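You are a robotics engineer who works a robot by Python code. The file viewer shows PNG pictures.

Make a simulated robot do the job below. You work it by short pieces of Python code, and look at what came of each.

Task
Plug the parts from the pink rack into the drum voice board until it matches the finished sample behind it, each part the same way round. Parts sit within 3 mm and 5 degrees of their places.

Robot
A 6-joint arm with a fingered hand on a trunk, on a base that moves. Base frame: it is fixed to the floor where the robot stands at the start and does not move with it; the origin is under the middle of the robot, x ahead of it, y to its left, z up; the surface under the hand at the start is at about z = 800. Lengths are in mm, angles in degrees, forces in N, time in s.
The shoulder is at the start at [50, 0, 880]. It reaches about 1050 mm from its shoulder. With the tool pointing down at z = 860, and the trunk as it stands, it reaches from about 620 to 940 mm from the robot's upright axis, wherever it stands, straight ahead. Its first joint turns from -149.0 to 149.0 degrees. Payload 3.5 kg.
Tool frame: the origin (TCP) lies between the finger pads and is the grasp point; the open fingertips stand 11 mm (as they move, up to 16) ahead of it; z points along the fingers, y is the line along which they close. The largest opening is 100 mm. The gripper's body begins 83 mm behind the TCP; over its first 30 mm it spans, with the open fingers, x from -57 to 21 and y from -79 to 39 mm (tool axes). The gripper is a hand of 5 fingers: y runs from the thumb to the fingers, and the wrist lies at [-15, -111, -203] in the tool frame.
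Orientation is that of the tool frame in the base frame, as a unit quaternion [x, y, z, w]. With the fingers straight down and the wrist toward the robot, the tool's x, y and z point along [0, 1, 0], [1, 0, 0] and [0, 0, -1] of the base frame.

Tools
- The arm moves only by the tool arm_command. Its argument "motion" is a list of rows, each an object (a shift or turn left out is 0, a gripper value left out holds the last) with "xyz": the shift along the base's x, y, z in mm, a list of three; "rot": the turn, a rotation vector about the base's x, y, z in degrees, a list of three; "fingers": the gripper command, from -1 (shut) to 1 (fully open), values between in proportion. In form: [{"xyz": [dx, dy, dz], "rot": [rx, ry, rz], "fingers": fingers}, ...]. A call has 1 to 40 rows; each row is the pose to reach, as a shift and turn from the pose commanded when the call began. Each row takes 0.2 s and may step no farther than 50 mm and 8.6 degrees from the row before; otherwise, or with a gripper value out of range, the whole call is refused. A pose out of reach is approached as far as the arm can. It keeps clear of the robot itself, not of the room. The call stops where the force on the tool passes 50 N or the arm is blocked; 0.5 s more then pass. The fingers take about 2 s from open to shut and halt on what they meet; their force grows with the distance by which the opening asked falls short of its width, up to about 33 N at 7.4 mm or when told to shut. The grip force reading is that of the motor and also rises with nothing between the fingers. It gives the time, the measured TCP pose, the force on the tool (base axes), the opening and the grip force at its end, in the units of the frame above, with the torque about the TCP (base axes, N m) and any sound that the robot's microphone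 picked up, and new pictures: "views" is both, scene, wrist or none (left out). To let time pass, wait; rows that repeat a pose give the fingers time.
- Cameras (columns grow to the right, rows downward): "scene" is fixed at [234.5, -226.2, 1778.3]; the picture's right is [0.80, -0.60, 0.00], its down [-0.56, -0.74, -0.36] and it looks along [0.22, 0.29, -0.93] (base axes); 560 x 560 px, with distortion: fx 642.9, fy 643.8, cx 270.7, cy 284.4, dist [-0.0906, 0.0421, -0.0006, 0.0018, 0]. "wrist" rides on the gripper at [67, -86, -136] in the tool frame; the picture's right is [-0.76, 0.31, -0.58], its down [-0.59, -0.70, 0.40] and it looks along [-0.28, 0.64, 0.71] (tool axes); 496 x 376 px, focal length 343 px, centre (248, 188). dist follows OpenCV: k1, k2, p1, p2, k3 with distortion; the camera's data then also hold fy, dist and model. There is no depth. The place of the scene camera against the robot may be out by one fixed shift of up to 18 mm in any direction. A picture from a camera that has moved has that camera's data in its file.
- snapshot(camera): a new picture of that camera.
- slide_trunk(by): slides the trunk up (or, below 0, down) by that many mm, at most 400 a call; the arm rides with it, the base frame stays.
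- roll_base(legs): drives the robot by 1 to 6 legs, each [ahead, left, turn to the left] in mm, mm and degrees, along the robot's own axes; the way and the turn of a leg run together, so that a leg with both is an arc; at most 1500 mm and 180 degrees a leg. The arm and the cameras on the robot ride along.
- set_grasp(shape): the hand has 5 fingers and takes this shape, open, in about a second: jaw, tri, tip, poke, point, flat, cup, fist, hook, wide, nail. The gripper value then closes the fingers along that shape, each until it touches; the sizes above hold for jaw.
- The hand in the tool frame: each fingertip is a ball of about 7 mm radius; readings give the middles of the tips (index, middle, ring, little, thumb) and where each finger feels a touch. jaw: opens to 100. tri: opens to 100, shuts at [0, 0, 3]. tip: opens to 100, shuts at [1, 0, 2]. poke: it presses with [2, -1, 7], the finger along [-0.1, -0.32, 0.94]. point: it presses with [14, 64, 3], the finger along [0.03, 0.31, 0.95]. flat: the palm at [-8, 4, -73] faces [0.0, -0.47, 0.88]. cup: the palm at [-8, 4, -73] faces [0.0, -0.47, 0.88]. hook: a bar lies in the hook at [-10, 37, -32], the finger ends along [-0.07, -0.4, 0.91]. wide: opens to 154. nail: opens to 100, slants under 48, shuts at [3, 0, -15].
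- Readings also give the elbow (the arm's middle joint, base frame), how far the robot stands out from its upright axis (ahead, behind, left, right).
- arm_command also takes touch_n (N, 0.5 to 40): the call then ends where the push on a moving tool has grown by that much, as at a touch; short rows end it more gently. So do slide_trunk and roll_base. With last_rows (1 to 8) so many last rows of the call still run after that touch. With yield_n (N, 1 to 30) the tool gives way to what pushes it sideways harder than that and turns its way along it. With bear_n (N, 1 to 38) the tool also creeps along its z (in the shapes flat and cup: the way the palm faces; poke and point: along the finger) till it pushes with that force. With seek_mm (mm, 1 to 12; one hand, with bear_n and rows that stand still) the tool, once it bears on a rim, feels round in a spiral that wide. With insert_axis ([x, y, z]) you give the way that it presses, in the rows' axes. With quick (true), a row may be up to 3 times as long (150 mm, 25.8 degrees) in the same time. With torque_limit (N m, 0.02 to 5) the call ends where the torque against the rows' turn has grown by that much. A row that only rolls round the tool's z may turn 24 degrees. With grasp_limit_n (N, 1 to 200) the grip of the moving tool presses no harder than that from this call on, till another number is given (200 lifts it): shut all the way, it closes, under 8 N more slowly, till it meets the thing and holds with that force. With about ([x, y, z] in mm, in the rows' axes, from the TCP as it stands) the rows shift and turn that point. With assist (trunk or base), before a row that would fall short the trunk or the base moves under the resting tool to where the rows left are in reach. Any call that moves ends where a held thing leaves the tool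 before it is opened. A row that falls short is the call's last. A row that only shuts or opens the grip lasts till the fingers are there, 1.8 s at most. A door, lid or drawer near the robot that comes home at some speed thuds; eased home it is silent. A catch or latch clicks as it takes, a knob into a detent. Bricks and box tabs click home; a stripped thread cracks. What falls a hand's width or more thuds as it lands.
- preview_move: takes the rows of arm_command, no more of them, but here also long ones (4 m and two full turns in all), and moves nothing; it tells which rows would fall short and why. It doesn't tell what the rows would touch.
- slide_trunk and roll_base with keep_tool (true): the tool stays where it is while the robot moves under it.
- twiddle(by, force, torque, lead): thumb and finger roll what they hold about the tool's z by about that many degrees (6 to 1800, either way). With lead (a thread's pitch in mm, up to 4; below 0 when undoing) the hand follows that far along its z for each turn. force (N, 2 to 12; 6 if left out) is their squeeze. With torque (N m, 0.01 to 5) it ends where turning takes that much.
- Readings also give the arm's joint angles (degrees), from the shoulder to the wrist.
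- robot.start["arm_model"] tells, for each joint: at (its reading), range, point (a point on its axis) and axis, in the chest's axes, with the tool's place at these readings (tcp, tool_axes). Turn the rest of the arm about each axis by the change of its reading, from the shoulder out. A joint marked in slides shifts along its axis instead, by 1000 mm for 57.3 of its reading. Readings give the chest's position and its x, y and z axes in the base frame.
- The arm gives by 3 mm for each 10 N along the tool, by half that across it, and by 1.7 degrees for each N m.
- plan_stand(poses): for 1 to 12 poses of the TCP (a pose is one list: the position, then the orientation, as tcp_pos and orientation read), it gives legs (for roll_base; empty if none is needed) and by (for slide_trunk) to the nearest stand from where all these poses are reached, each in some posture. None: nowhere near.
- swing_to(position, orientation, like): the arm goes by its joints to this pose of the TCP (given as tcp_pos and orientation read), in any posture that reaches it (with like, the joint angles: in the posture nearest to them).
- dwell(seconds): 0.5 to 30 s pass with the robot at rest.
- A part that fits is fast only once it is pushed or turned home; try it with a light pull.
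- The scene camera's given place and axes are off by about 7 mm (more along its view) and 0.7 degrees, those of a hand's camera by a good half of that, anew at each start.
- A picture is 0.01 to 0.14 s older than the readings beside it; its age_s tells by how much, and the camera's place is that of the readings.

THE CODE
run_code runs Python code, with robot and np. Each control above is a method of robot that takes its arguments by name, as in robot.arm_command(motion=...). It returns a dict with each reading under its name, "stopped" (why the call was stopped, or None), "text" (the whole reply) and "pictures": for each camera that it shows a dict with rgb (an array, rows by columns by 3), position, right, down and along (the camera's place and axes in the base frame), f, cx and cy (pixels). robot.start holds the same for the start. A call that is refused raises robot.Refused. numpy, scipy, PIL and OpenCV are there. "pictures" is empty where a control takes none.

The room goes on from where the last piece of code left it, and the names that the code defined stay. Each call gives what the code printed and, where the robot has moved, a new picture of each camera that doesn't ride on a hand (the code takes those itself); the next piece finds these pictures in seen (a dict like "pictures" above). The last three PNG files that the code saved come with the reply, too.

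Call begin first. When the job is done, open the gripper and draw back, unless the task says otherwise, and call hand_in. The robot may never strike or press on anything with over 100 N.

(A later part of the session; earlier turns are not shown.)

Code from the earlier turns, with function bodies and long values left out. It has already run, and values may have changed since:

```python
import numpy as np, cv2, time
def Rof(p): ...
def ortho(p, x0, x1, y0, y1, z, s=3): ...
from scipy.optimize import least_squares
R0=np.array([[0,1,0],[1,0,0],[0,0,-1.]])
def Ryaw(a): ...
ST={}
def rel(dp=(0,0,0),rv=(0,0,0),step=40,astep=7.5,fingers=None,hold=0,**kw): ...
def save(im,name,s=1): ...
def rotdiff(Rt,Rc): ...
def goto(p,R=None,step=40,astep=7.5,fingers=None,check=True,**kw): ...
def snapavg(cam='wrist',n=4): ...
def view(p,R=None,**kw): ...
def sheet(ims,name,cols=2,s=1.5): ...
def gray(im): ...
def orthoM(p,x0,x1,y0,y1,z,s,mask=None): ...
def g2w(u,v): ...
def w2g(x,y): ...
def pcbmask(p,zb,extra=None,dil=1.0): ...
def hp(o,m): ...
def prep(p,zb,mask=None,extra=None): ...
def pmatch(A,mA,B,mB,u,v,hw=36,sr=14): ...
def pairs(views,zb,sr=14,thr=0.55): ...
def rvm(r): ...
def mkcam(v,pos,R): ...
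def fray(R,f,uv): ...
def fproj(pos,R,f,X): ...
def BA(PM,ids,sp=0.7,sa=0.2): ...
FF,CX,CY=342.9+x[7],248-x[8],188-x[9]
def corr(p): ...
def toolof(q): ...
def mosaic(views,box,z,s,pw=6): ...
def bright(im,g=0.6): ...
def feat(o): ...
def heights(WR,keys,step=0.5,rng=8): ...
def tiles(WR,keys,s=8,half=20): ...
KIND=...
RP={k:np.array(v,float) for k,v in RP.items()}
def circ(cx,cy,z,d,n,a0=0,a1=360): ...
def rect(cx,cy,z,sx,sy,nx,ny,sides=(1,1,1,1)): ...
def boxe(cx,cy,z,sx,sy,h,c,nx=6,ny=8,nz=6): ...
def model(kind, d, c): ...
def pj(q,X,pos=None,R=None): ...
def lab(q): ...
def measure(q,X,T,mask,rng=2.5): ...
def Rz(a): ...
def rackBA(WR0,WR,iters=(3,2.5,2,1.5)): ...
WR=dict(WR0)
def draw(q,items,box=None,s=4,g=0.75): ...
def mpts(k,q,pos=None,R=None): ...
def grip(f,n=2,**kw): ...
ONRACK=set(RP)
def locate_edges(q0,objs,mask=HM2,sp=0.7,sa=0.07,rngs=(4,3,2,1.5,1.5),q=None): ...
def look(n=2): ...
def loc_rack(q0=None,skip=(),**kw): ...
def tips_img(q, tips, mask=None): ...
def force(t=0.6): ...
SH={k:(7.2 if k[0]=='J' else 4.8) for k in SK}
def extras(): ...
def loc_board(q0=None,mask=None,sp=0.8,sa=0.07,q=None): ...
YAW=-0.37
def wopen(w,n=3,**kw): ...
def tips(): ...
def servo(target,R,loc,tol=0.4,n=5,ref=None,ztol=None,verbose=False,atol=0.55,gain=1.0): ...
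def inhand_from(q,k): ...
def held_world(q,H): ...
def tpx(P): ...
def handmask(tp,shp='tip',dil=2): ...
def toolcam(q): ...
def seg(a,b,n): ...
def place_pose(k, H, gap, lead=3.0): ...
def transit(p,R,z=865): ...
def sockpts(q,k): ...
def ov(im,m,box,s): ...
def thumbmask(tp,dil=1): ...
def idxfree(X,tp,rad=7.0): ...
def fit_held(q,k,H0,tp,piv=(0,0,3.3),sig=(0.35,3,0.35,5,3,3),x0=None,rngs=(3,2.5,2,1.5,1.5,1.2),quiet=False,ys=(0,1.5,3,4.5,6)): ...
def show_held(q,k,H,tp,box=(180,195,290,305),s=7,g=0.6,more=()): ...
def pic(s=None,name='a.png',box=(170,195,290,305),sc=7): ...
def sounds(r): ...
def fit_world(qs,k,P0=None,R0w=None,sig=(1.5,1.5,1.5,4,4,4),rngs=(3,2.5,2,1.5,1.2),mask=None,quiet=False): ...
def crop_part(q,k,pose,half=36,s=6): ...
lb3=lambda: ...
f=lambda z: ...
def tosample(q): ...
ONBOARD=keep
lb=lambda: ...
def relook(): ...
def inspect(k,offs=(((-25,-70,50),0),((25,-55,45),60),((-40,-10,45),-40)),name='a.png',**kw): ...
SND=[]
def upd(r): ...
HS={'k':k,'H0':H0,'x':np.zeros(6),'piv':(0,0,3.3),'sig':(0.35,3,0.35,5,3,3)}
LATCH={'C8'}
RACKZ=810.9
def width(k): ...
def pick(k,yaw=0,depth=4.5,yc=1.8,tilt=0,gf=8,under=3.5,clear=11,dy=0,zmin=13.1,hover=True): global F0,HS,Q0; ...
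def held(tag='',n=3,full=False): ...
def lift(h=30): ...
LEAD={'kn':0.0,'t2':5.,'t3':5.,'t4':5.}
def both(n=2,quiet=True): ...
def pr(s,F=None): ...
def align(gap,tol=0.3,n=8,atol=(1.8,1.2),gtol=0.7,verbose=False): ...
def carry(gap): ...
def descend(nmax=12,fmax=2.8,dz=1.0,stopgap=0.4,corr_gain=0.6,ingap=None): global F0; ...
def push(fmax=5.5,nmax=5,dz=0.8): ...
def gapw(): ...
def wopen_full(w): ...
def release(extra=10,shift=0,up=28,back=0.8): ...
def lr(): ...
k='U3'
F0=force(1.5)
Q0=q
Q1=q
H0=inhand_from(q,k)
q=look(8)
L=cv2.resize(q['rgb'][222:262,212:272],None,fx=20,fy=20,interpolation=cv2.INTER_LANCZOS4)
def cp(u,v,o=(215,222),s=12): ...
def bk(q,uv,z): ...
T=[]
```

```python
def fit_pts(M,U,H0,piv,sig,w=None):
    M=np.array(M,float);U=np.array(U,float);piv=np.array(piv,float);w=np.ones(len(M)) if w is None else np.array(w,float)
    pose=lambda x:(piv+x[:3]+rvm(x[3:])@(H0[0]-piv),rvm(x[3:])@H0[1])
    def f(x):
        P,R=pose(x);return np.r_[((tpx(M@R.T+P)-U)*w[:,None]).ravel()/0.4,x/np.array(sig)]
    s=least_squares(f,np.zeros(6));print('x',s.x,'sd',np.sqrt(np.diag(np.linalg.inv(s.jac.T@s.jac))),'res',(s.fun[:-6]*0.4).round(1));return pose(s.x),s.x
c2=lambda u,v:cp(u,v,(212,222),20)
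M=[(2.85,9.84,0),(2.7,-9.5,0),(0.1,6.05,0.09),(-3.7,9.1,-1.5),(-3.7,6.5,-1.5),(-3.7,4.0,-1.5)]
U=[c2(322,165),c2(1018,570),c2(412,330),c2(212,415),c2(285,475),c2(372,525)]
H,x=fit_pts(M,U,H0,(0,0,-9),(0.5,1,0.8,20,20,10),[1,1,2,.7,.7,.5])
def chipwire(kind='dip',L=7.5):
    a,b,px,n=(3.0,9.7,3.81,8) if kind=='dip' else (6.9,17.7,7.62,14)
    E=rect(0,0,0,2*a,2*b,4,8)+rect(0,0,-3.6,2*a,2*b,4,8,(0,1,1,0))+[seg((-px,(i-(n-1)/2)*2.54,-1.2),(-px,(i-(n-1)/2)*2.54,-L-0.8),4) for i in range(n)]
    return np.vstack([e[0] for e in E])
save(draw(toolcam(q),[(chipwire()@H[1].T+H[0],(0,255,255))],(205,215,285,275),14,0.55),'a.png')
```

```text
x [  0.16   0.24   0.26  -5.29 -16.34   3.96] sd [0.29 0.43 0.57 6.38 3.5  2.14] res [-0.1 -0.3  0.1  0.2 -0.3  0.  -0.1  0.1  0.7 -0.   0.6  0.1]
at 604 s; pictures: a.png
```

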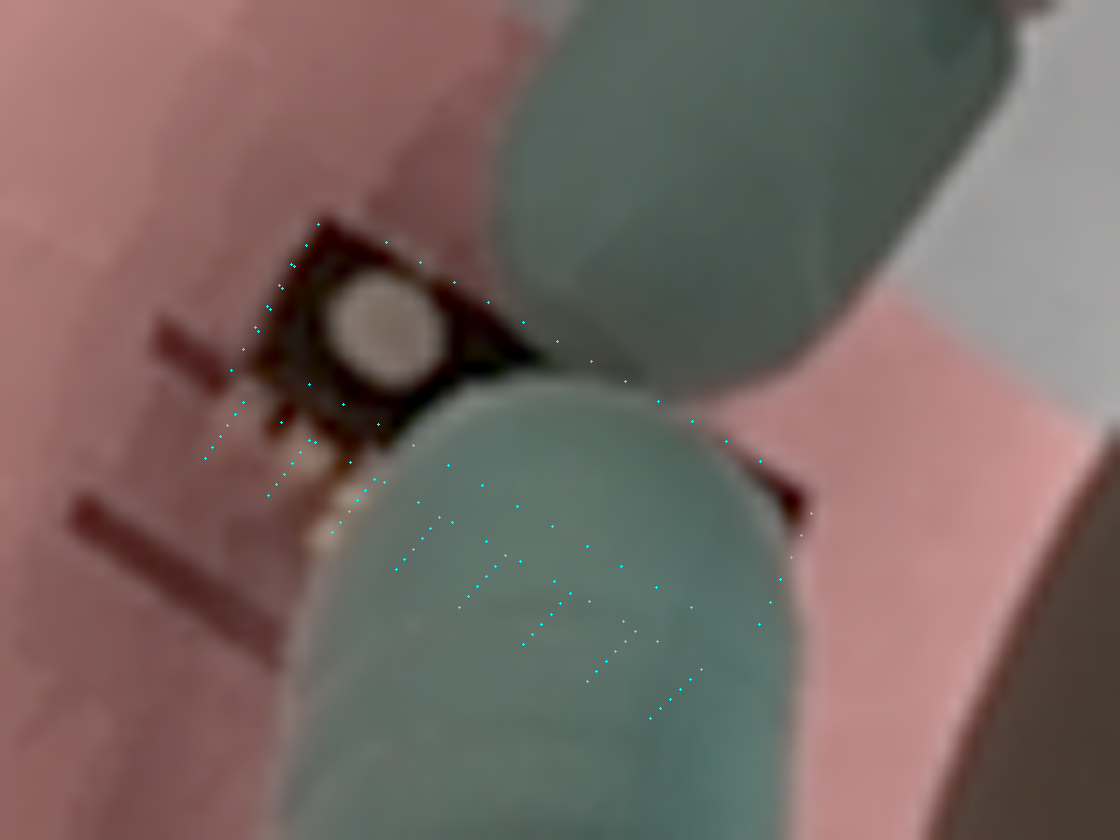

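```python
T=[bright(cv2.resize(q['rgb'][218:262,210:272],None,fx=8,fy=8,interpolation=cv2.INTER_LANCZOS4),0.55)]
for i in range(2):
    upd(robot.dwell(seconds=4));q=look(5);print(tips().ravel(),ST['r'].get('touch'),ST['r']['gripper_force'])
    T.append(bright(cv2.resize(q['rgb'][218:262,210:272],None,fx=8,fy=8,interpolation=cv2.INTER_LANCZOS4),0.55))
sheet(T,'a.png',cols=3,s=1)
```

```text
[  4.3   6.9 -15.5   2.1 -10.4 -14.2] [[0.2, 4.4, -9.2], None, None, None, [-0.6, -4.2, -8.0]] 5.4
[  4.3   6.9 -15.5   2.1 -10.4 -14.2] [[-0.3, 4.2, -9.5], None, None, None, [-0.9, -4.0, -8.4]] 5.0
at 613 s; pictures: scene, a.png
```

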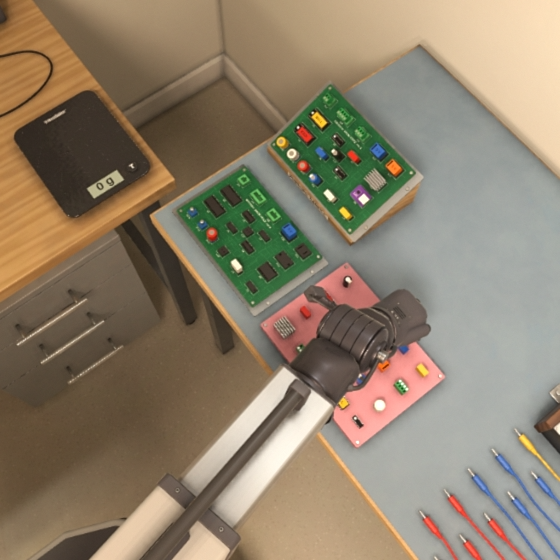

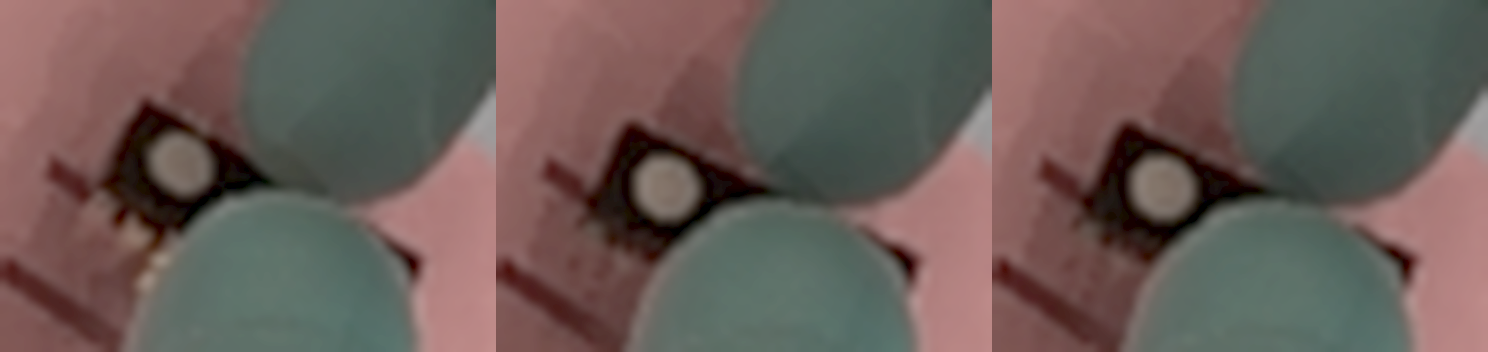

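```python
ONRACK.discard('U3')
t1=toolof(Q1)[0]
def cz(q,box=(200,205,280,275),s=6): return bright(cv2.resize(q['rgb'][box[1]:box[3],box[0]:box[2]],None,fx=s,fy=s,interpolation=cv2.INTER_LANCZOS4),0.55)
q=servo(t1+[-13,0,12],Ryaw(YAW),lr,tol=1,n=2,atol=2);F0=force(1.5);T=[cz(q)]
for i in range(12):
    rel((0,0,-1));F=force(0.8)-F0;q=lr();dz=toolof(q)[0]-t1;print(dz,F.round(1),ST['r'].get('touch'));T.append(cz(q))
    if F[2]>1.8 or dz[2]<3.6: break
sheet(T[::-1][::2][::-1][-6:],'a.png',cols=3,s=1)
```

```text
[-14.03   0.11   9.86] [-1.   0.2  0.9] [[1.6, 3.7, -9.1], None, None, None, [-0.2, -4.7, -7.9]]
[-14.02   0.11   9.86] [-1.1  0.2 -0.9] [[-0.6, 4.3, -8.5], None, None, None, [0.4, -4.0, -8.2]]
[-13.61   0.27   8.87] [ 0.  -0.1  1.7] [[0.6, 4.0, -8.6], None, None, None, [2.0, -3.6, -8.7]]
[-13.79  -0.41   8.14] [ 0.6 -0.4  2.1] [[1.9, 4.0, -8.7], None, None, None, [2.2, -4.3, -7.9]]
at 623 s; pictures: scene, a.png
```

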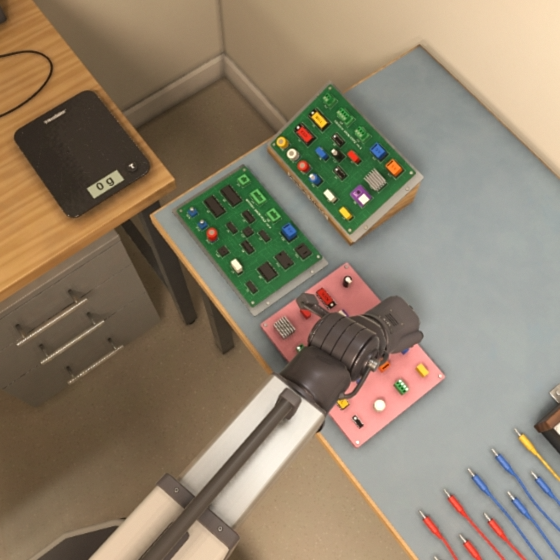

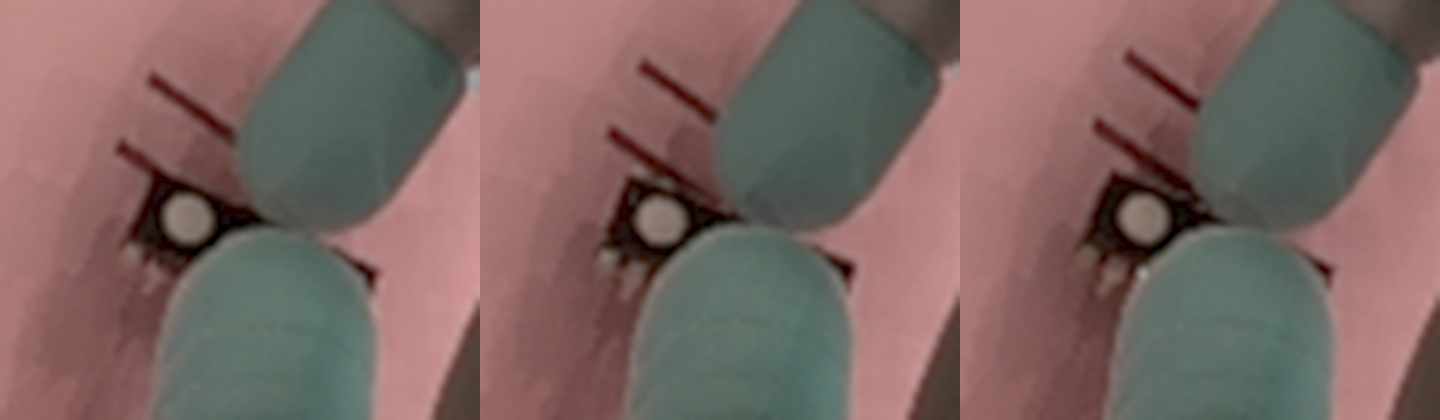

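```python
T=[]
for i in range(9):
    rel((0,-0.65,-0.9));F=force(0.8)-F0;q=lr();dz=toolof(q)[0]-t1;print(dz,F.round(1),ST['r'].get('touch'));T.append(cz(q))
    if F[2]>4 or dz[2]<3.6: break
sheet(T[-6:],'a.png',cols=3,s=1)
```

```text
[-13.96  -1.23   7.23] [0.1 0.4 1.8] [[1.6, 4.4, -10.1], None, None, None, [3.8, -5.0, -8.9]]
[-13.79  -1.2    6.74] [-0.6  0.3  1.7] [[1.9, 3.4, -9.5], None, None, None, [2.0, -4.7, -8.9]]
[-13.84  -1.73   5.6 ] [-0.8  0.2  2.4] [[3.8, 3.9, -9.2], None, None, None, [-0.2, -4.3, -7.7]]
[-13.27  -2.78   5.14] [-0.7  1.   2.1] [[2.9, 3.6, -9.3], None, None, None, [-0.4, -4.2, -7.3]]
[-13.72  -3.33   5.14] [-0.8  0.4  4.5] [[3.4, 3.9, -10.0], None, None, None, [0.0, -3.9, -7.6]]
at 632 s; pictures: scene, a.png
```

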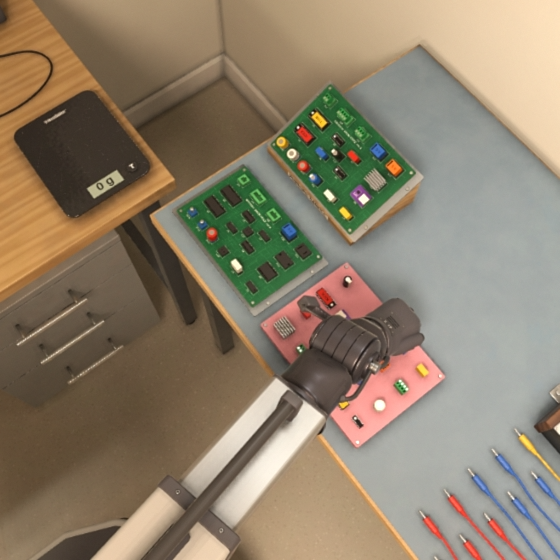

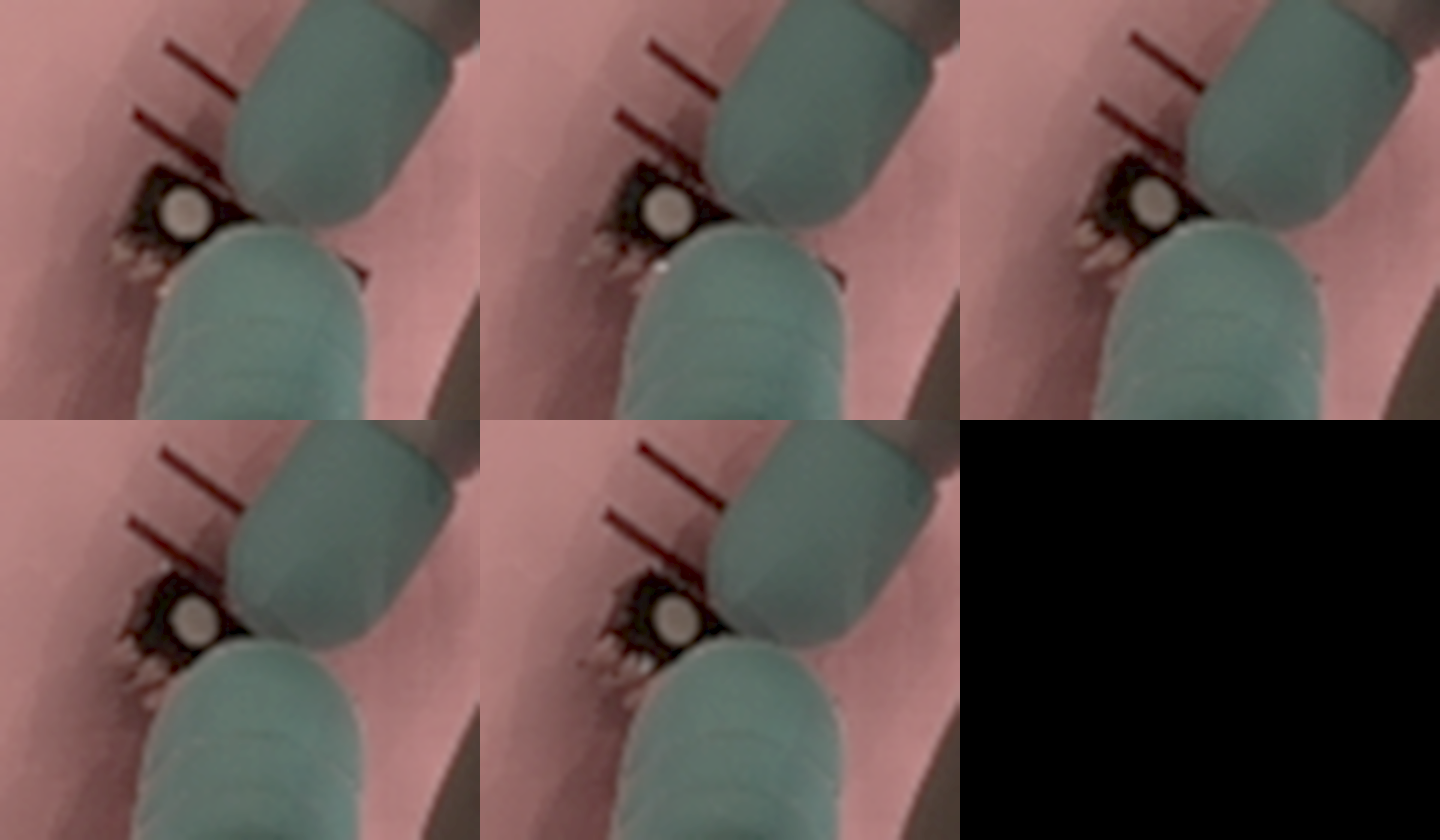

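```python
rel((0,0,0.8));wopen_full(20);print(tips().ravel(),ST['r'].get('touch'));a=cz(lr())
rel((0,0,35),step=8);upd(robot.set_grasp(shape='tip'));SHAPE='tip';wopen_full(20)
_model0=model
def model(kind,d,c):
    if kind=='dip':
        E=rect(0,0,0,5.9,19.4,4,10,(c[0]<-40,c[0]>40,c[1]<15,c[1]>-15))+rect(0,0,-3.7,5.9,19.4,4,8,(0,0,c[1]>25,c[1]<-25))+[circ(0.05,d[4],0.1,d[3],16)]
        return np.vstack([e[0] for e in E]),np.vstack([e[1] for e in E])
    return _model0(kind,d,c)
qs=[]
for o,an in(((-10,-35,32),0),((25,-30,32),55),((-30,0,32),-45)):
    goto(np.r_[541,-95,RACKZ]+o,Ryaw(an),step=25);qs.append(loc_rack(look(3)))
P0=np.r_[RP['U3'][:2]+[-13.5,-3.3],819.4]
pose,x=fit_world(qs,'U3',P0=P0,sig=(2,2,1.5,2,2,5),rngs=(5,4,3,2.5,2,1.5,1.2));print(pose[0])
sheet([crop_part(q,'U3',pose,28,8) for q in qs],'a.png',cols=3,s=1)
```

```text
[  2.6  18.7 -14.    3.1 -18.5 -14.8] None
placed U3 offset [ 0.48 -0.1  -1.73] turn [ 2.7  0.1 -0.4] sd [0.1 0.1 0.2 1.1 1.8 0.7] 80 0.31
[541.89 -95.38 817.67]
at 648 s; pictures: scene, a.png
```

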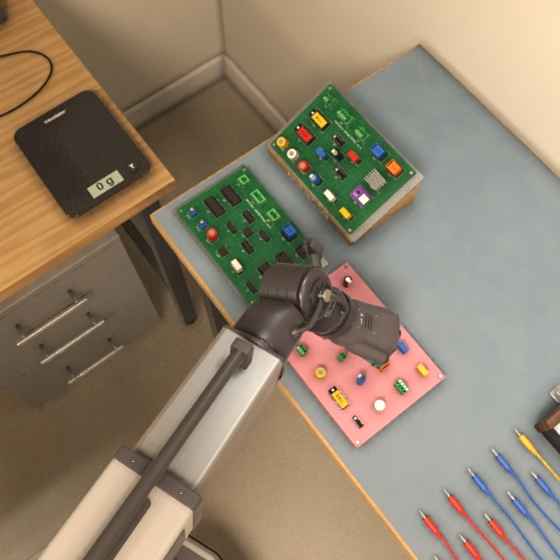

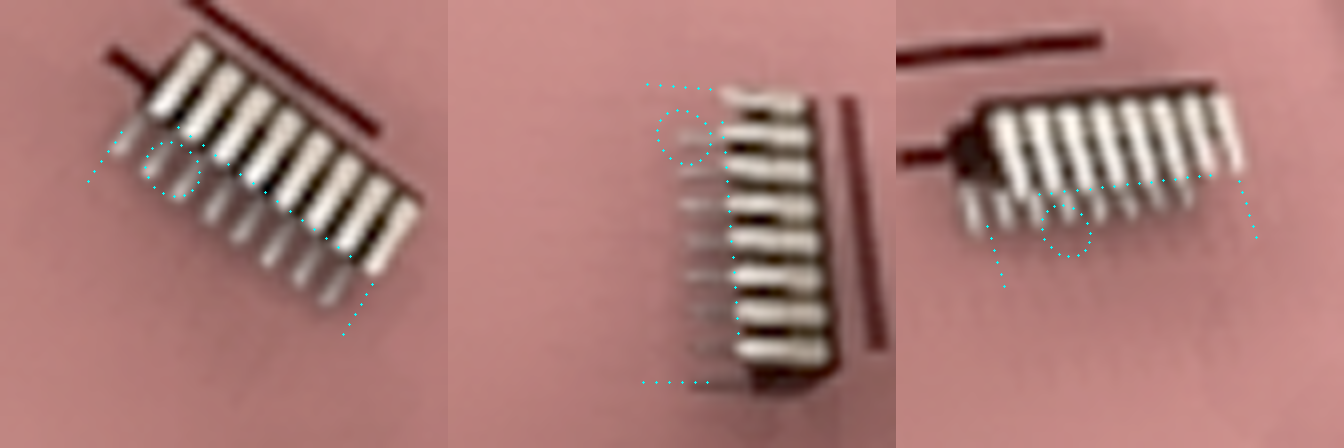

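```python
T=[a]
for q in qs:
    o=ortho(q,535,563,-112,-80,819,15);o=bright(o,0.6).copy()
    for xx in range(536,563,2): cv2.line(o,(0,(563-xx)*15),(20 if xx%10==0 else 8,(563-xx)*15),(0,255,255),1)
    for yy in range(-110,-80,2): cv2.line(o,((-80-yy)*15,0),((-80-yy)*15,20 if yy%10==0 else 8),(0,255,255),1)
    T.append(o)
sheet(T,'a.png',cols=4,s=1)
```

```text
at 648 s; pictures: a.png
```

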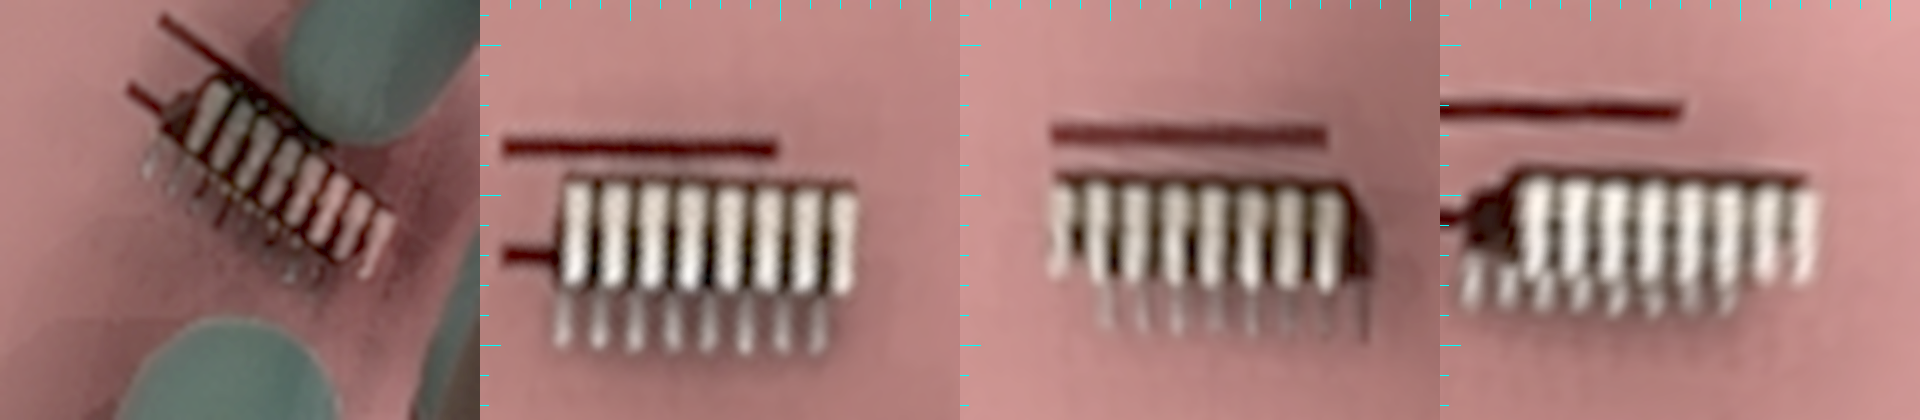

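```python
def release(extra=11,up=28,back=0.8,shift=None):
    k=HS['k'];rel((0,0,back));w=width(k)+extra
    if shift is None: shift=float(np.clip(HS['H'][0][1]+HS['H'][1][1,2]*-4-0.5,-3,5))
    v=ST['R']@np.array([0,shift,0]);v[2]=0
    wopen(w,2)
    if abs(shift)>1: rel(v,step=2,fingers=w/50-1)
    wopen_full(w)
    print('open',round(gapw(),1),'shift',round(shift,1),ST['r'].get('touch'),(force()-F0).round(1))
    r=rel((0,0,up),step=8);ONBOARD[k]=None
a=pick('C16',depth=7,clear=10,yc=2.2);b=lift();sheet([a,b],'a.png',s=0.8)
```

```text
err [-0.09  0.06 -0.08] H0 [ 0.43  2.27 -4.09] F [-0.5  1.4  0.3]
grip 12.0 7.4 [  2.2  12.2   2.9   1.4 -10.8   1.7] [-0.1  1.5  0.2]
held C16 x [ 0.27 -0.86 -0.03 -2.12  0.18 -0.09] sd [0.16 0.22 0.32 0.69 0.53 3.  ] n 38 med 0.13 score 32.4
lift [-0.1  1.3 -0.5] lift [0.7 0.8 0.4] lift [-1.4  1.   0.9] 9.6 5.5 [  0.6  11.1   3.1   2.  -12.3   1.6]
held C16 x [ 0.5  -2.22  0.03 -3.48 -0.19 -0.01] sd [0.15 0.21 0.32 0.59 0.51 3.  ] n 46 med 0.24 score 33.4
at 669 s; pictures: scene, a.png
```

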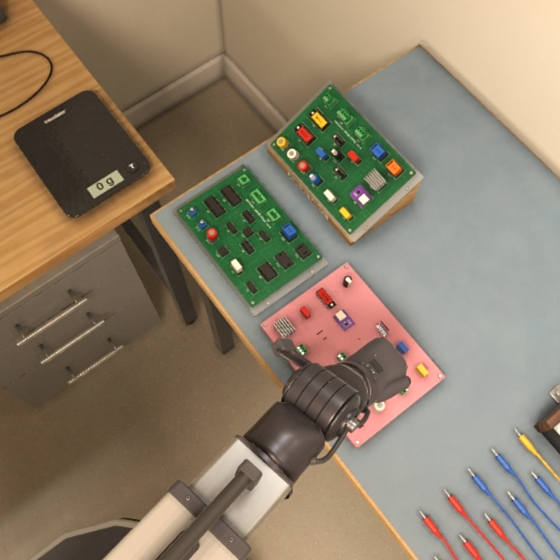

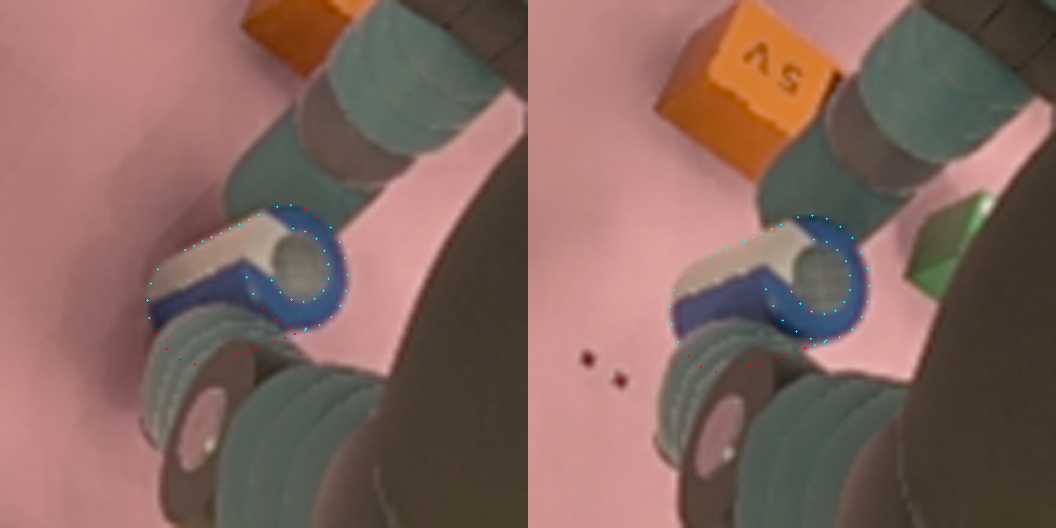

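```python
_model1=model;STR=[2.8]
def model(kind,d,c):
    X,T=_model1(kind,d,c)
    if kind=='el':
        a=STR[0];yb=np.sqrt(6.3**2-a*a);E=[seg((-a,3.6,0.1),(-a,6.2,0.1),2),seg((a,3.6,0.1),(a,6.2,0.1),2)]
        if c[0]<-20 and c[1]>10: E.append(seg((-a,yb,0),(-a,yb,-d[2]),8))
        if c[0]>20 and c[1]>10: E.append(seg((a,yb,0),(a,yb,-d[2]),8))
        X=np.vstack([X]+[e[0] for e in E]);T=np.vstack([T]+[e[1] for e in E])
    return X,T
for a_ in(2.4,2.8,3.2):
    STR[0]=a_;fit_world([Q0],'C16',P0=RP['C16'][:3],sig=(.3,.3,.1,.3,.3,8),mask=thumbmask(np.array([[0,18,3],[0,-18,3.]])))
```

```text
placed C16 offset [ 0.06  0.23 -0.01] turn [ 0.1 -0.1  5.7] sd [0.1 0.1 0.1 0.2 0.2 0.7] 69 0.19
placed C16 offset [ 0.08  0.21 -0.01] turn [ 0.1 -0.1  1.4] sd [0.1 0.1 0.1 0.2 0.2 0.7] 72 0.17
placed C16 offset [ 0.03  0.25 -0.02] turn [ 0.1 -0.1 -2.3] sd [0.1 0.1 0.1 0.2 0.2 0.7] 73 0.17
at 669 s; pictures: none, as the robot has not moved
```

```python
STR[0]=2.95;HS['sig']=(0.7,3,0.35,5,3,6);held()
def insert(gap=6.5,fmax=6.5):
    n0=len(SND);s=carry(gap);s=descend(ingap=7 if KIND[HS['k']]=='kn' else 3)
    if len(SND)==n0 and s['gap']<1.2: push(fmax,6)
    pic(sc=5);ok=any('snap' in l for t,l in SND[n0:])
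    if ok: LATCH.add(HS['k'])
    print('SNAPPED' if ok else 'no snap');return ok
ok=insert()
```

```text
held C16 x [ 0.23 -1.13 -0.02 -0.42  0.05  7.21] sd [0.15 0.22 0.32 0.58 0.45 0.85] n 58 med 0.14 score 47.9
e [-0.1  0.3] gap 9.6 ang [ 0.4 -0.7 -0. ] x [ 0.5 -2.   0.1 -0.9  0.9  6. ] 
e [-0.7  0. ] gap 6.0 ang [-0.1  0.5 -0.3] x [ 0.6 -2.   0.1  1.5  1.  10.6] 
e [ 0.6 -0.1] gap 4.8 ang [-0.1 -0.3 -0.8] x [ 0.8 -1.8  0.1  0.8  0.9 11. ] F [0.  0.5 0.7]
e [ 0.2 -0.1] gap 3.9 ang [ 1.8 -0.3  0.1] x [ 0.7 -1.7 -0.   0.5  2.8 10.2] F [0.3 0.5 0.8]
e [0.  0.3] gap 2.7 ang [2.1 0.2 0. ] x [ 0.8 -1.8  0.   1.   3.1 10.3] F [ 0.3 -0.5  0. ]
e [0.2 0.3] gap 1.7 ang [ 2.  -0.3  0.5] x [ 0.8 -1.8 -0.   0.6  3.1  9.8] F [ 1.  -0.4  0.9]
e [0.1 0.2] gap 0.9 ang [ 1.5 -0.5 -0.3] x [ 0.8 -1.7  0.   0.4  2.6 10.6] F [0.4 1.6 0.3]
***  698.5 heard: snap
e [-0.1  0.4] gap 0.6 ang [1.1 1.4 1.3] x [ 1.2 -1.1  0.1  2.2  2.3  9. ] F [0.4 1.1 1.9]
SNAPPED
at 700 s; pictures: scene, a.png
```

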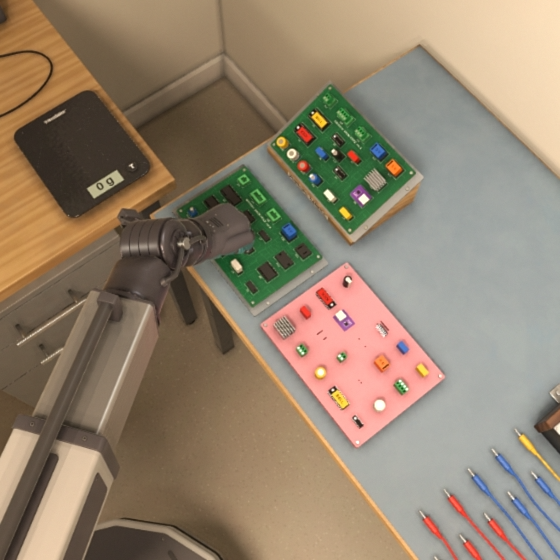

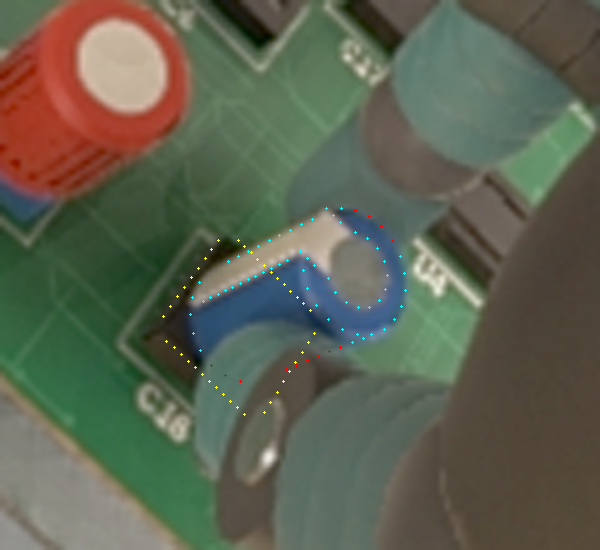

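```python
SH['C16']=SH['C17']=5.8
release()
pose,x,T=inspect('C16',offs=(((-25,-55,55),0),((5,-45,55),45)),name='b.png')
def setshape(s,w):
    global SHAPE
    upd(robot.set_grasp(shape=s));SHAPE=s;wopen_full(w)
def nail_down(k,yaw=0,dyaw=0,tilt=0,xc=3.0,yc=0,hover=True,fmax=2.2):
    global F0,Q0
    Rg=Rz(yaw+YAW+dyaw)@rvm([0,-tilt,0])@R0;NP=np.array([xc,yc,-6.0])
    if hover:
        q=servo(np.r_[RP[k][:2],RACKZ+14],Rg,lr,ref=NP,tol=0.8,ztol=1.5,n=3)
    F0=force(1.5)
    q=servo(np.r_[RP[k][:2],RACKZ+3],Rg,lr,ref=NP,tol=0.45,n=4,atol=0.8)
    for i in range(9):
        tw,Rt=toolof(q);e=RP[k][:2]-(tw+Rt@NP)[:2]
        rel(np.r_[0.6*e,-1]);F=force(0.8)-F0;tch=ST['r'].get('touch');q=lr();tw,Rt=toolof(q)
        if F[2]>fmax: break
    print('down',tw+Rt@NP-np.r_[RP[k][:2],RACKZ],F,tch);Q0=q;return q
def nail_shut(k,gf=5,w=0,bear=3,piv=None):
    global HS,Q1
    r=upd(robot.arm_command(motion=[{'fingers':w/50-1}]*6,grasp_limit_n=gf,bear_n=bear))
    r=upd(robot.dwell(seconds=1.0));print(r['gripper_width'],r['gripper_force'],tips().ravel(),r.get('touch'),np.array(r['wrist_force'])-F0)
    q=lr();Q1=q;H0=inhand_from(q,k);print('H0',H0[0])
    HS={'k':k,'H0':H0,'x':np.zeros(6),'piv':(1.5,H0[0][1],-9.5),'sig':(0.5,2,0.5,5,12,4)}
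_model2=model
def model(kind,d,c):
    if kind=='big':
        E=rect(0,0,0,13.6,d[1],6,14,(c[0]<-40,c[0]>40,c[1]<20,c[1]>-20))+rect(0,0,-3.7,13.6,d[1],6,8,(0,0,c[1]>35,c[1]<-35))+[circ(0,d[4],0.1,d[3],16)]+rect(0,d[7],0.1,d[5],d[6],6,12,(c[0]>-40,c[0]<40,1,0))
        return np.vstack([e[0] for e in E]),np.vstack([e[1] for e in E])
    return _model2(kind,d,c)
k='U1';transit(np.r_[RP[k][:2]-[0,3],860],Ryaw(0));setshape('nail',26)
q=nail_down(k,xc=2.5);a=draw(q,[(mpts(k,q)[0],(0,255,255))],(180,195,290,305),6,0.6)
nail_shut(k);b=held('shut');sheet([a,b],'a.png',s=1)
```

```text
open 25.9 shift 0.9 None [ 1.2 -0.2  0.6]
placed C16 offset [-0.26 -0.1   0.5 ] turn [-0.8  1.  -2.2] sd [0.1 0.1 0.2 0.4 0.4 1.2] 122 0.25
down [-0.51  0.25  0.76] [2.3 0.4 2.4] [[5.2, 19.4, -5.5], None, None, None, None]
8.8 5.0 [  3.9  11.  -14.3   2.6 -12.7 -14.4] [[1.6, 9.3, -10.2], None, None, None, [0.4, -6.9, -7.9]] [ 0.4 -1.3  3. ]
H0 [ 2.32  0.95 -9.73]
held U1 x [ 0.4  -0.04  0.04  4.69  0.72 -1.84] sd [0.17 0.31 0.46 0.78 1.11 0.78] n 52 med 0.17 score 45.2
at 736 s; pictures: scene, b.png, a.png
```

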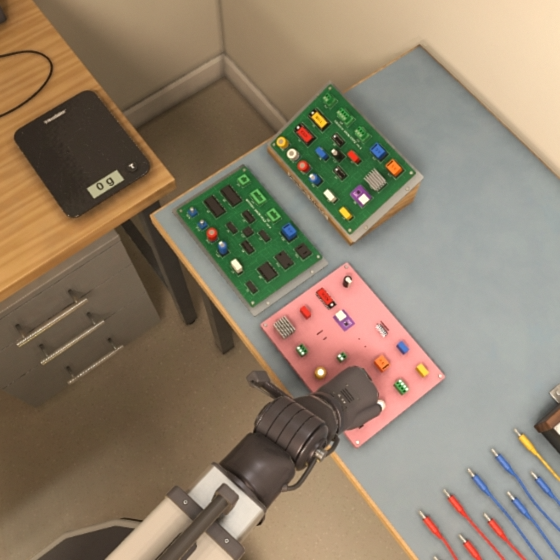

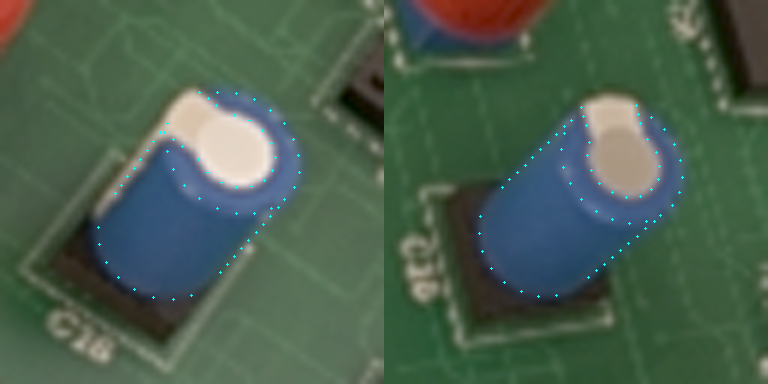

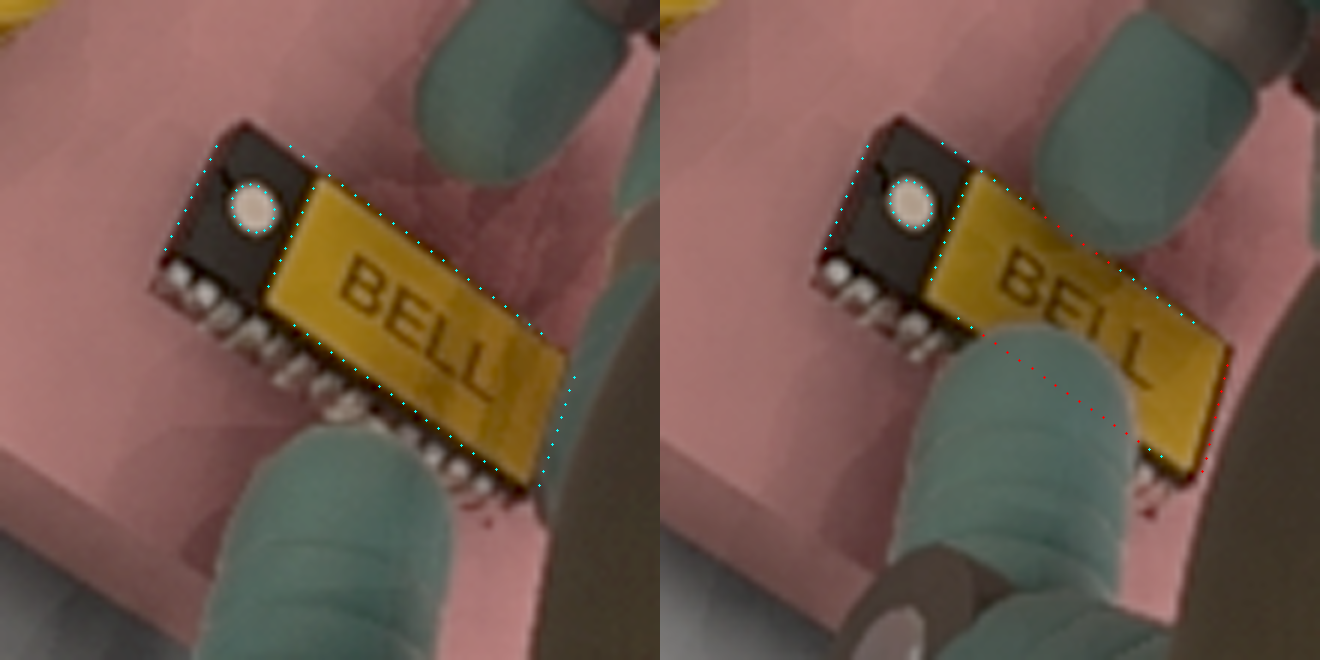

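```python
T=[]
for d in(1.5,1.5,0,0):
    if d: rel((0,0,d))
    else: upd(robot.dwell(seconds=3))
    T.append(held());print(ST['r']['gripper_force'],tips().ravel(),ST['r'].get('touch'),(np.array(ST['r']['wrist_force'])-F0).round(1))
sheet([T[1],T[3]],'a.png',s=0.8)
```

```text
held U1 x [ 0.61 -0.02  0.11  4.76  1.14 -0.39] sd [0.17 0.31 0.46 0.76 1.08 0.78] n 52 med 0.14 score 45.2
4.9 [  3.9  11.  -14.3   2.6 -12.7 -14.4] [[0.3, 8.9, -9.7], None, None, None, [0.0, -6.5, -7.9]] [-0.8  0.2  2.2]
held U1 x [ 0.65  0.09  0.13  6.87 -0.66 -0.21] sd [0.17 0.31 0.46 0.72 1.03 0.77] n 53 med 0.18 score 45.6
4.4 [  3.9  11.  -14.3   2.6 -12.7 -14.4] [[1.0, 9.0, -8.2], None, None, None, [-0.4, -6.1, -8.2]] [-0.5 -0.4 -0.8]
held U1 x [ 0.35 -0.57  0.06  4.31 -1.   -0.14] sd [0.17 0.31 0.46 0.79 1.05 0.74] n 53 med 0.16 score 45.9
4.6 [  3.9  11.  -14.3   2.6 -12.7 -14.4] [[-0.4, 8.5, -8.6], None, None, None, [-0.1, -7.0, -8.1]] [-0.3  0.3 -0.5]
held U1 x [ 0.34 -0.58  0.06  4.25 -1.18 -0.02] sd [0.17 0.31 0.46 0.78 1.04 0.73] n 53 med 0.15 score 46.8
5.0 [  3.9  11.  -14.3   2.6 -12.7 -14.4] [[-0.9, 8.5, -9.1], None, None, None, [0.2, -7.1, -6.9]] [ 0.1  0.7 -0.3]
at 744 s; pictures: scene, a.png
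```

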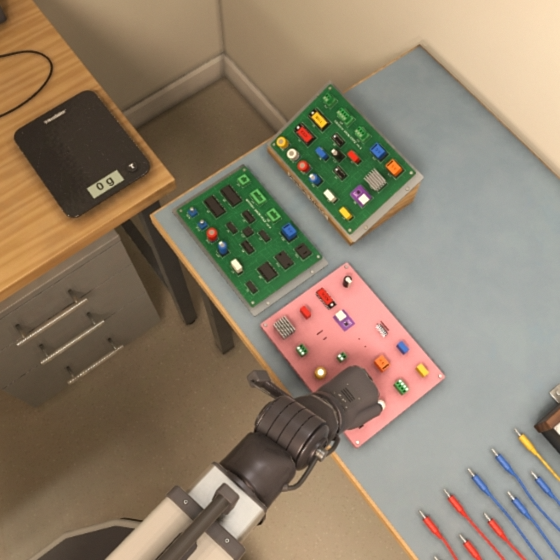

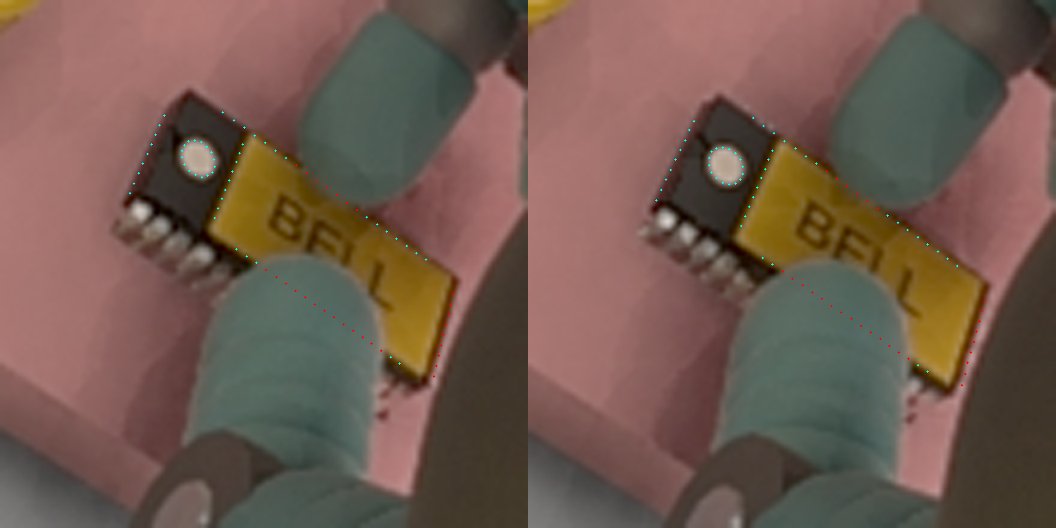

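```python
T=[]
for d in(2,3,0,10,0):
    if d: rel((0,0,d),step=3)
    else: upd(robot.dwell(seconds=3))
    T.append(held());print(ST['r']['gripper_force'],tips().ravel(),ST['r'].get('touch'))
ONRACK.discard('U1')
sheet([T[2],T[4]],'a.png',s=0.8)
```

```text
held U1 x [ 0.4  -0.79  0.12  3.99 -2.48 -0.14] sd [0.17 0.3  0.46 0.76 1.04 0.72] n 55 med 0.16 score 47.1
4.2 [  3.9  11.  -14.3   3.4 -13.6 -14.4] [[-1.1, 7.9, -9.6], None, None, None, [-0.1, -7.2, -8.0]]
held U1 x [ 0.33 -0.29  0.03  6.42 -3.01 -2.4 ] sd [0.17 0.3  0.46 0.82 1.11 0.78] n 53 med 0.14 score 43.7
5.1 [  3.9  11.  -14.3   2.3 -11.8 -15.3] [[-0.6, 8.7, -7.8], None, None, None, [0.3, -6.9, -8.3]]
held U1 x [ 0.25  0.03  0.03  4.36 -5.16 -1.58] sd [0.19 0.3  0.46 0.8  1.41 0.97] n 50 med 0.13 score 41.1
5.0 [  3.9  11.  -14.3   3.7 -12.  -15.8] [[-1.0, 9.0, -7.7], None, None, None, [-1.5, -7.6, -8.4]]
held U1 x [ 0.45  0.03  0.09  4.17 -3.14 -2.8 ] sd [0.17 0.3  0.46 0.8  1.11 0.75] n 52 med 0.16 score 44.8
5.0 [  3.9  11.  -14.3   3.7 -12.  -15.8] [[-1.2, 9.0, -8.2], None, None, None, [-0.4, -6.1, -8.2]]
held U1 x [ 1.06 -0.49  0.36  0.22 -3.93  0.45] sd [0.16 0.3  0.46 0.79 1.07 0.69] n 60 med 0.14 score 48.7
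5.1 [  3.4  11.8 -15.3   4.  -12.6 -14.3] [[0.4, 7.9, -9.1], None, None, None, [0.1, -8.0, -7.1]]
at 755 s; pictures: scene, a.png
```

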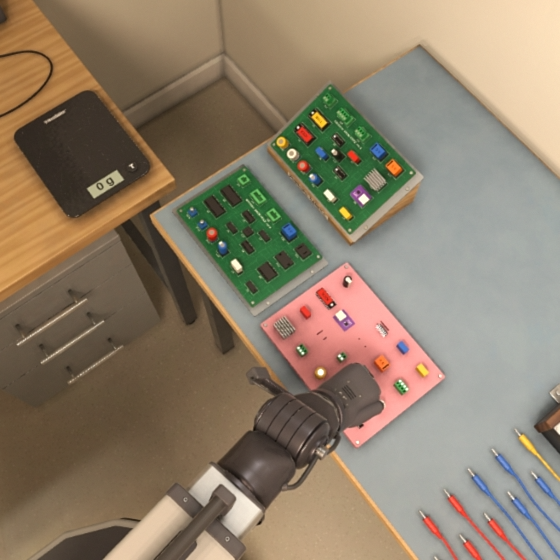

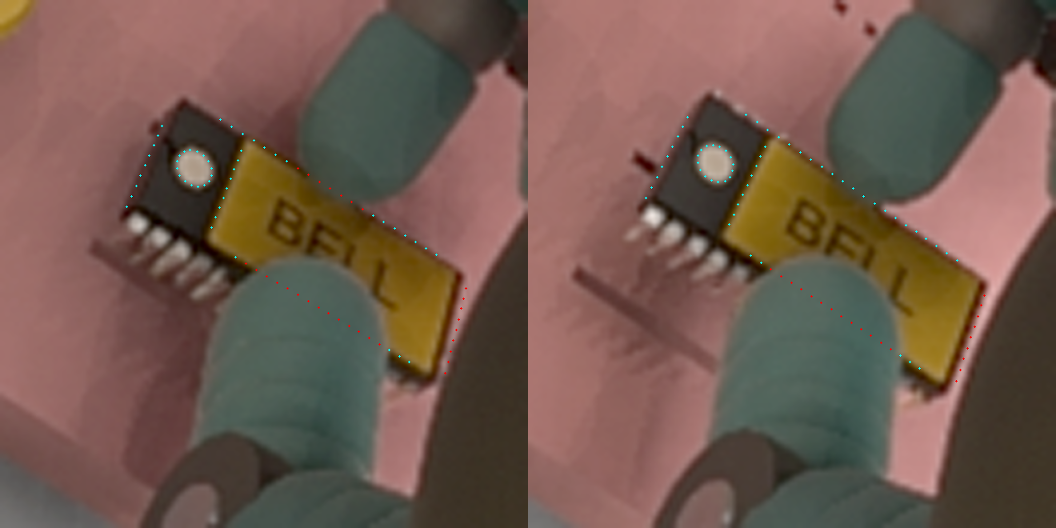

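```python
_tm0=thumbmask
def thumbmask(tp,dil=1):
    m=_tm0(tp,dil)
    if SHAPE=='nail':
        u=tpx(tp)[1];cv2.fillPoly(m,[np.array([(u[0]+21,225),(288,225),(277,255),(274,min(u[1]+8,278)),(u[0]+21,min(u[1]+8,278))]).round().astype(np.int32)],255)
    return m
LEAD['big']=LEAD['dip']=LEAD['mod']=4.3
HS['sig']=(0.6,2,0.5,5,8,3)
held();s=carry(7);pic(box=(175,195,295,305),sc=6);print(ST['r'].get('touch'))
```

```text
held U1 x [ 1.06 -0.43  0.48 -0.16 -3.51  0.25] sd [0.16 0.25 0.37 0.73 0.52 0.37] n 67 med 0.12 score 56.5
e [0.5 0.1] gap 9.9 ang [-0.5 -0.2  1.2] x [ 0.3 -0.3  0.6  4.2 -5.6 -5.1] 
e [ 0.6 -0.1] gap 7.7 ang [-0.7  0.7 -1.1] x [ 0.9 -0.2  0.6  1.  -7.6 -1.6] 
[[-1.3, 9.0, -8.1], None, None, None, [-1.6, -6.6, -7.8]]
at 772 s; pictures: scene, a.png
```

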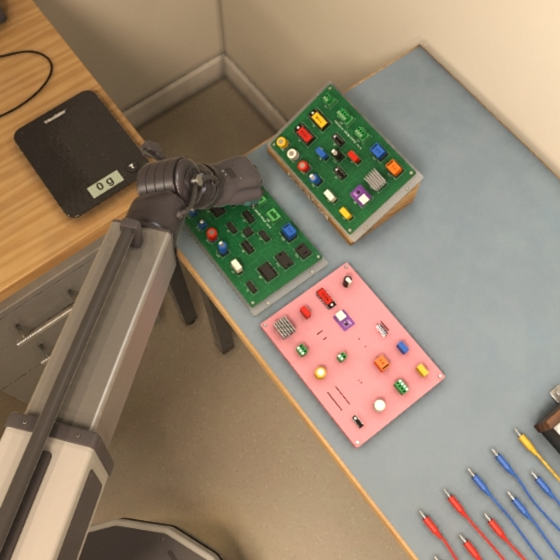

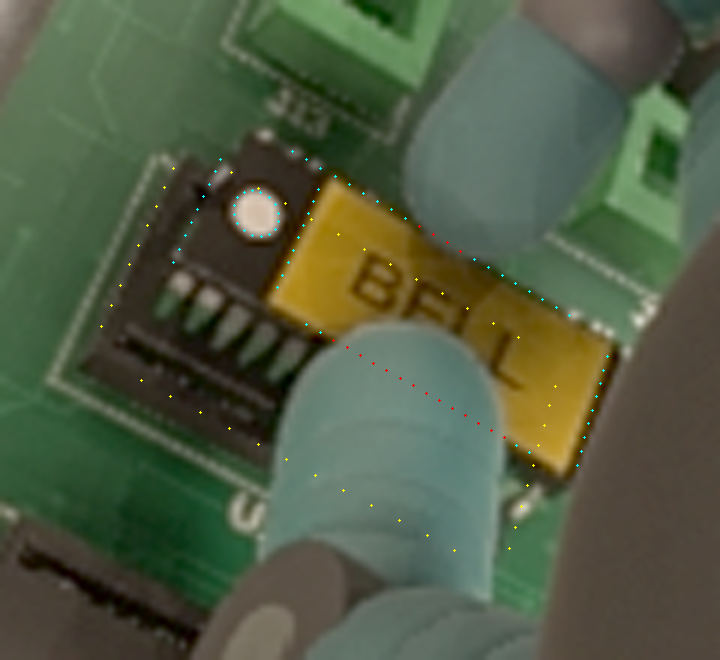

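```python
s=align(6.0,tol=0.35,n=6,atol=(2.5,1.2),verbose=True);pic(box=(175,195,295,305),sc=6);print(s['q']['info'])
```

```text
e [ 0.7 -0. ] gap 7.7 ang [-0.4 -0.1 -0.9] x [ 1.  -0.2  0.6  0.3 -7.2 -1.8] 
e [-0.3 -0.9] gap 5.7 ang [ 0.   3.  -1.8] x [ 0.9 -0.4  0.7  3.3 -7.  -0.8] 
e [-1.1 -0.3] gap 5.3 ang [-1.2  1.5  4.2] x [ 0.3 -0.7  0.6  3.8 -7.9 -4.9] 
e [ 0.6 -1.2] gap 6.4 ang [-5.4  2.1 -2.7] x [  0.6  -0.2   0.6   5.5 -13.2  -1.5] 
e [0.1 0.1] gap 6.2 ang [-1.2  0.1 -0.4] x [  0.6  -0.1   0.6   5.4 -13.4  -1.8] 
{'d': array([ 0.55,  0.42, -0.45,  0.02, -0.01,  0.01]), 'n': 31, 'med': 0.07}
at 777 s; pictures: scene, a.png
```

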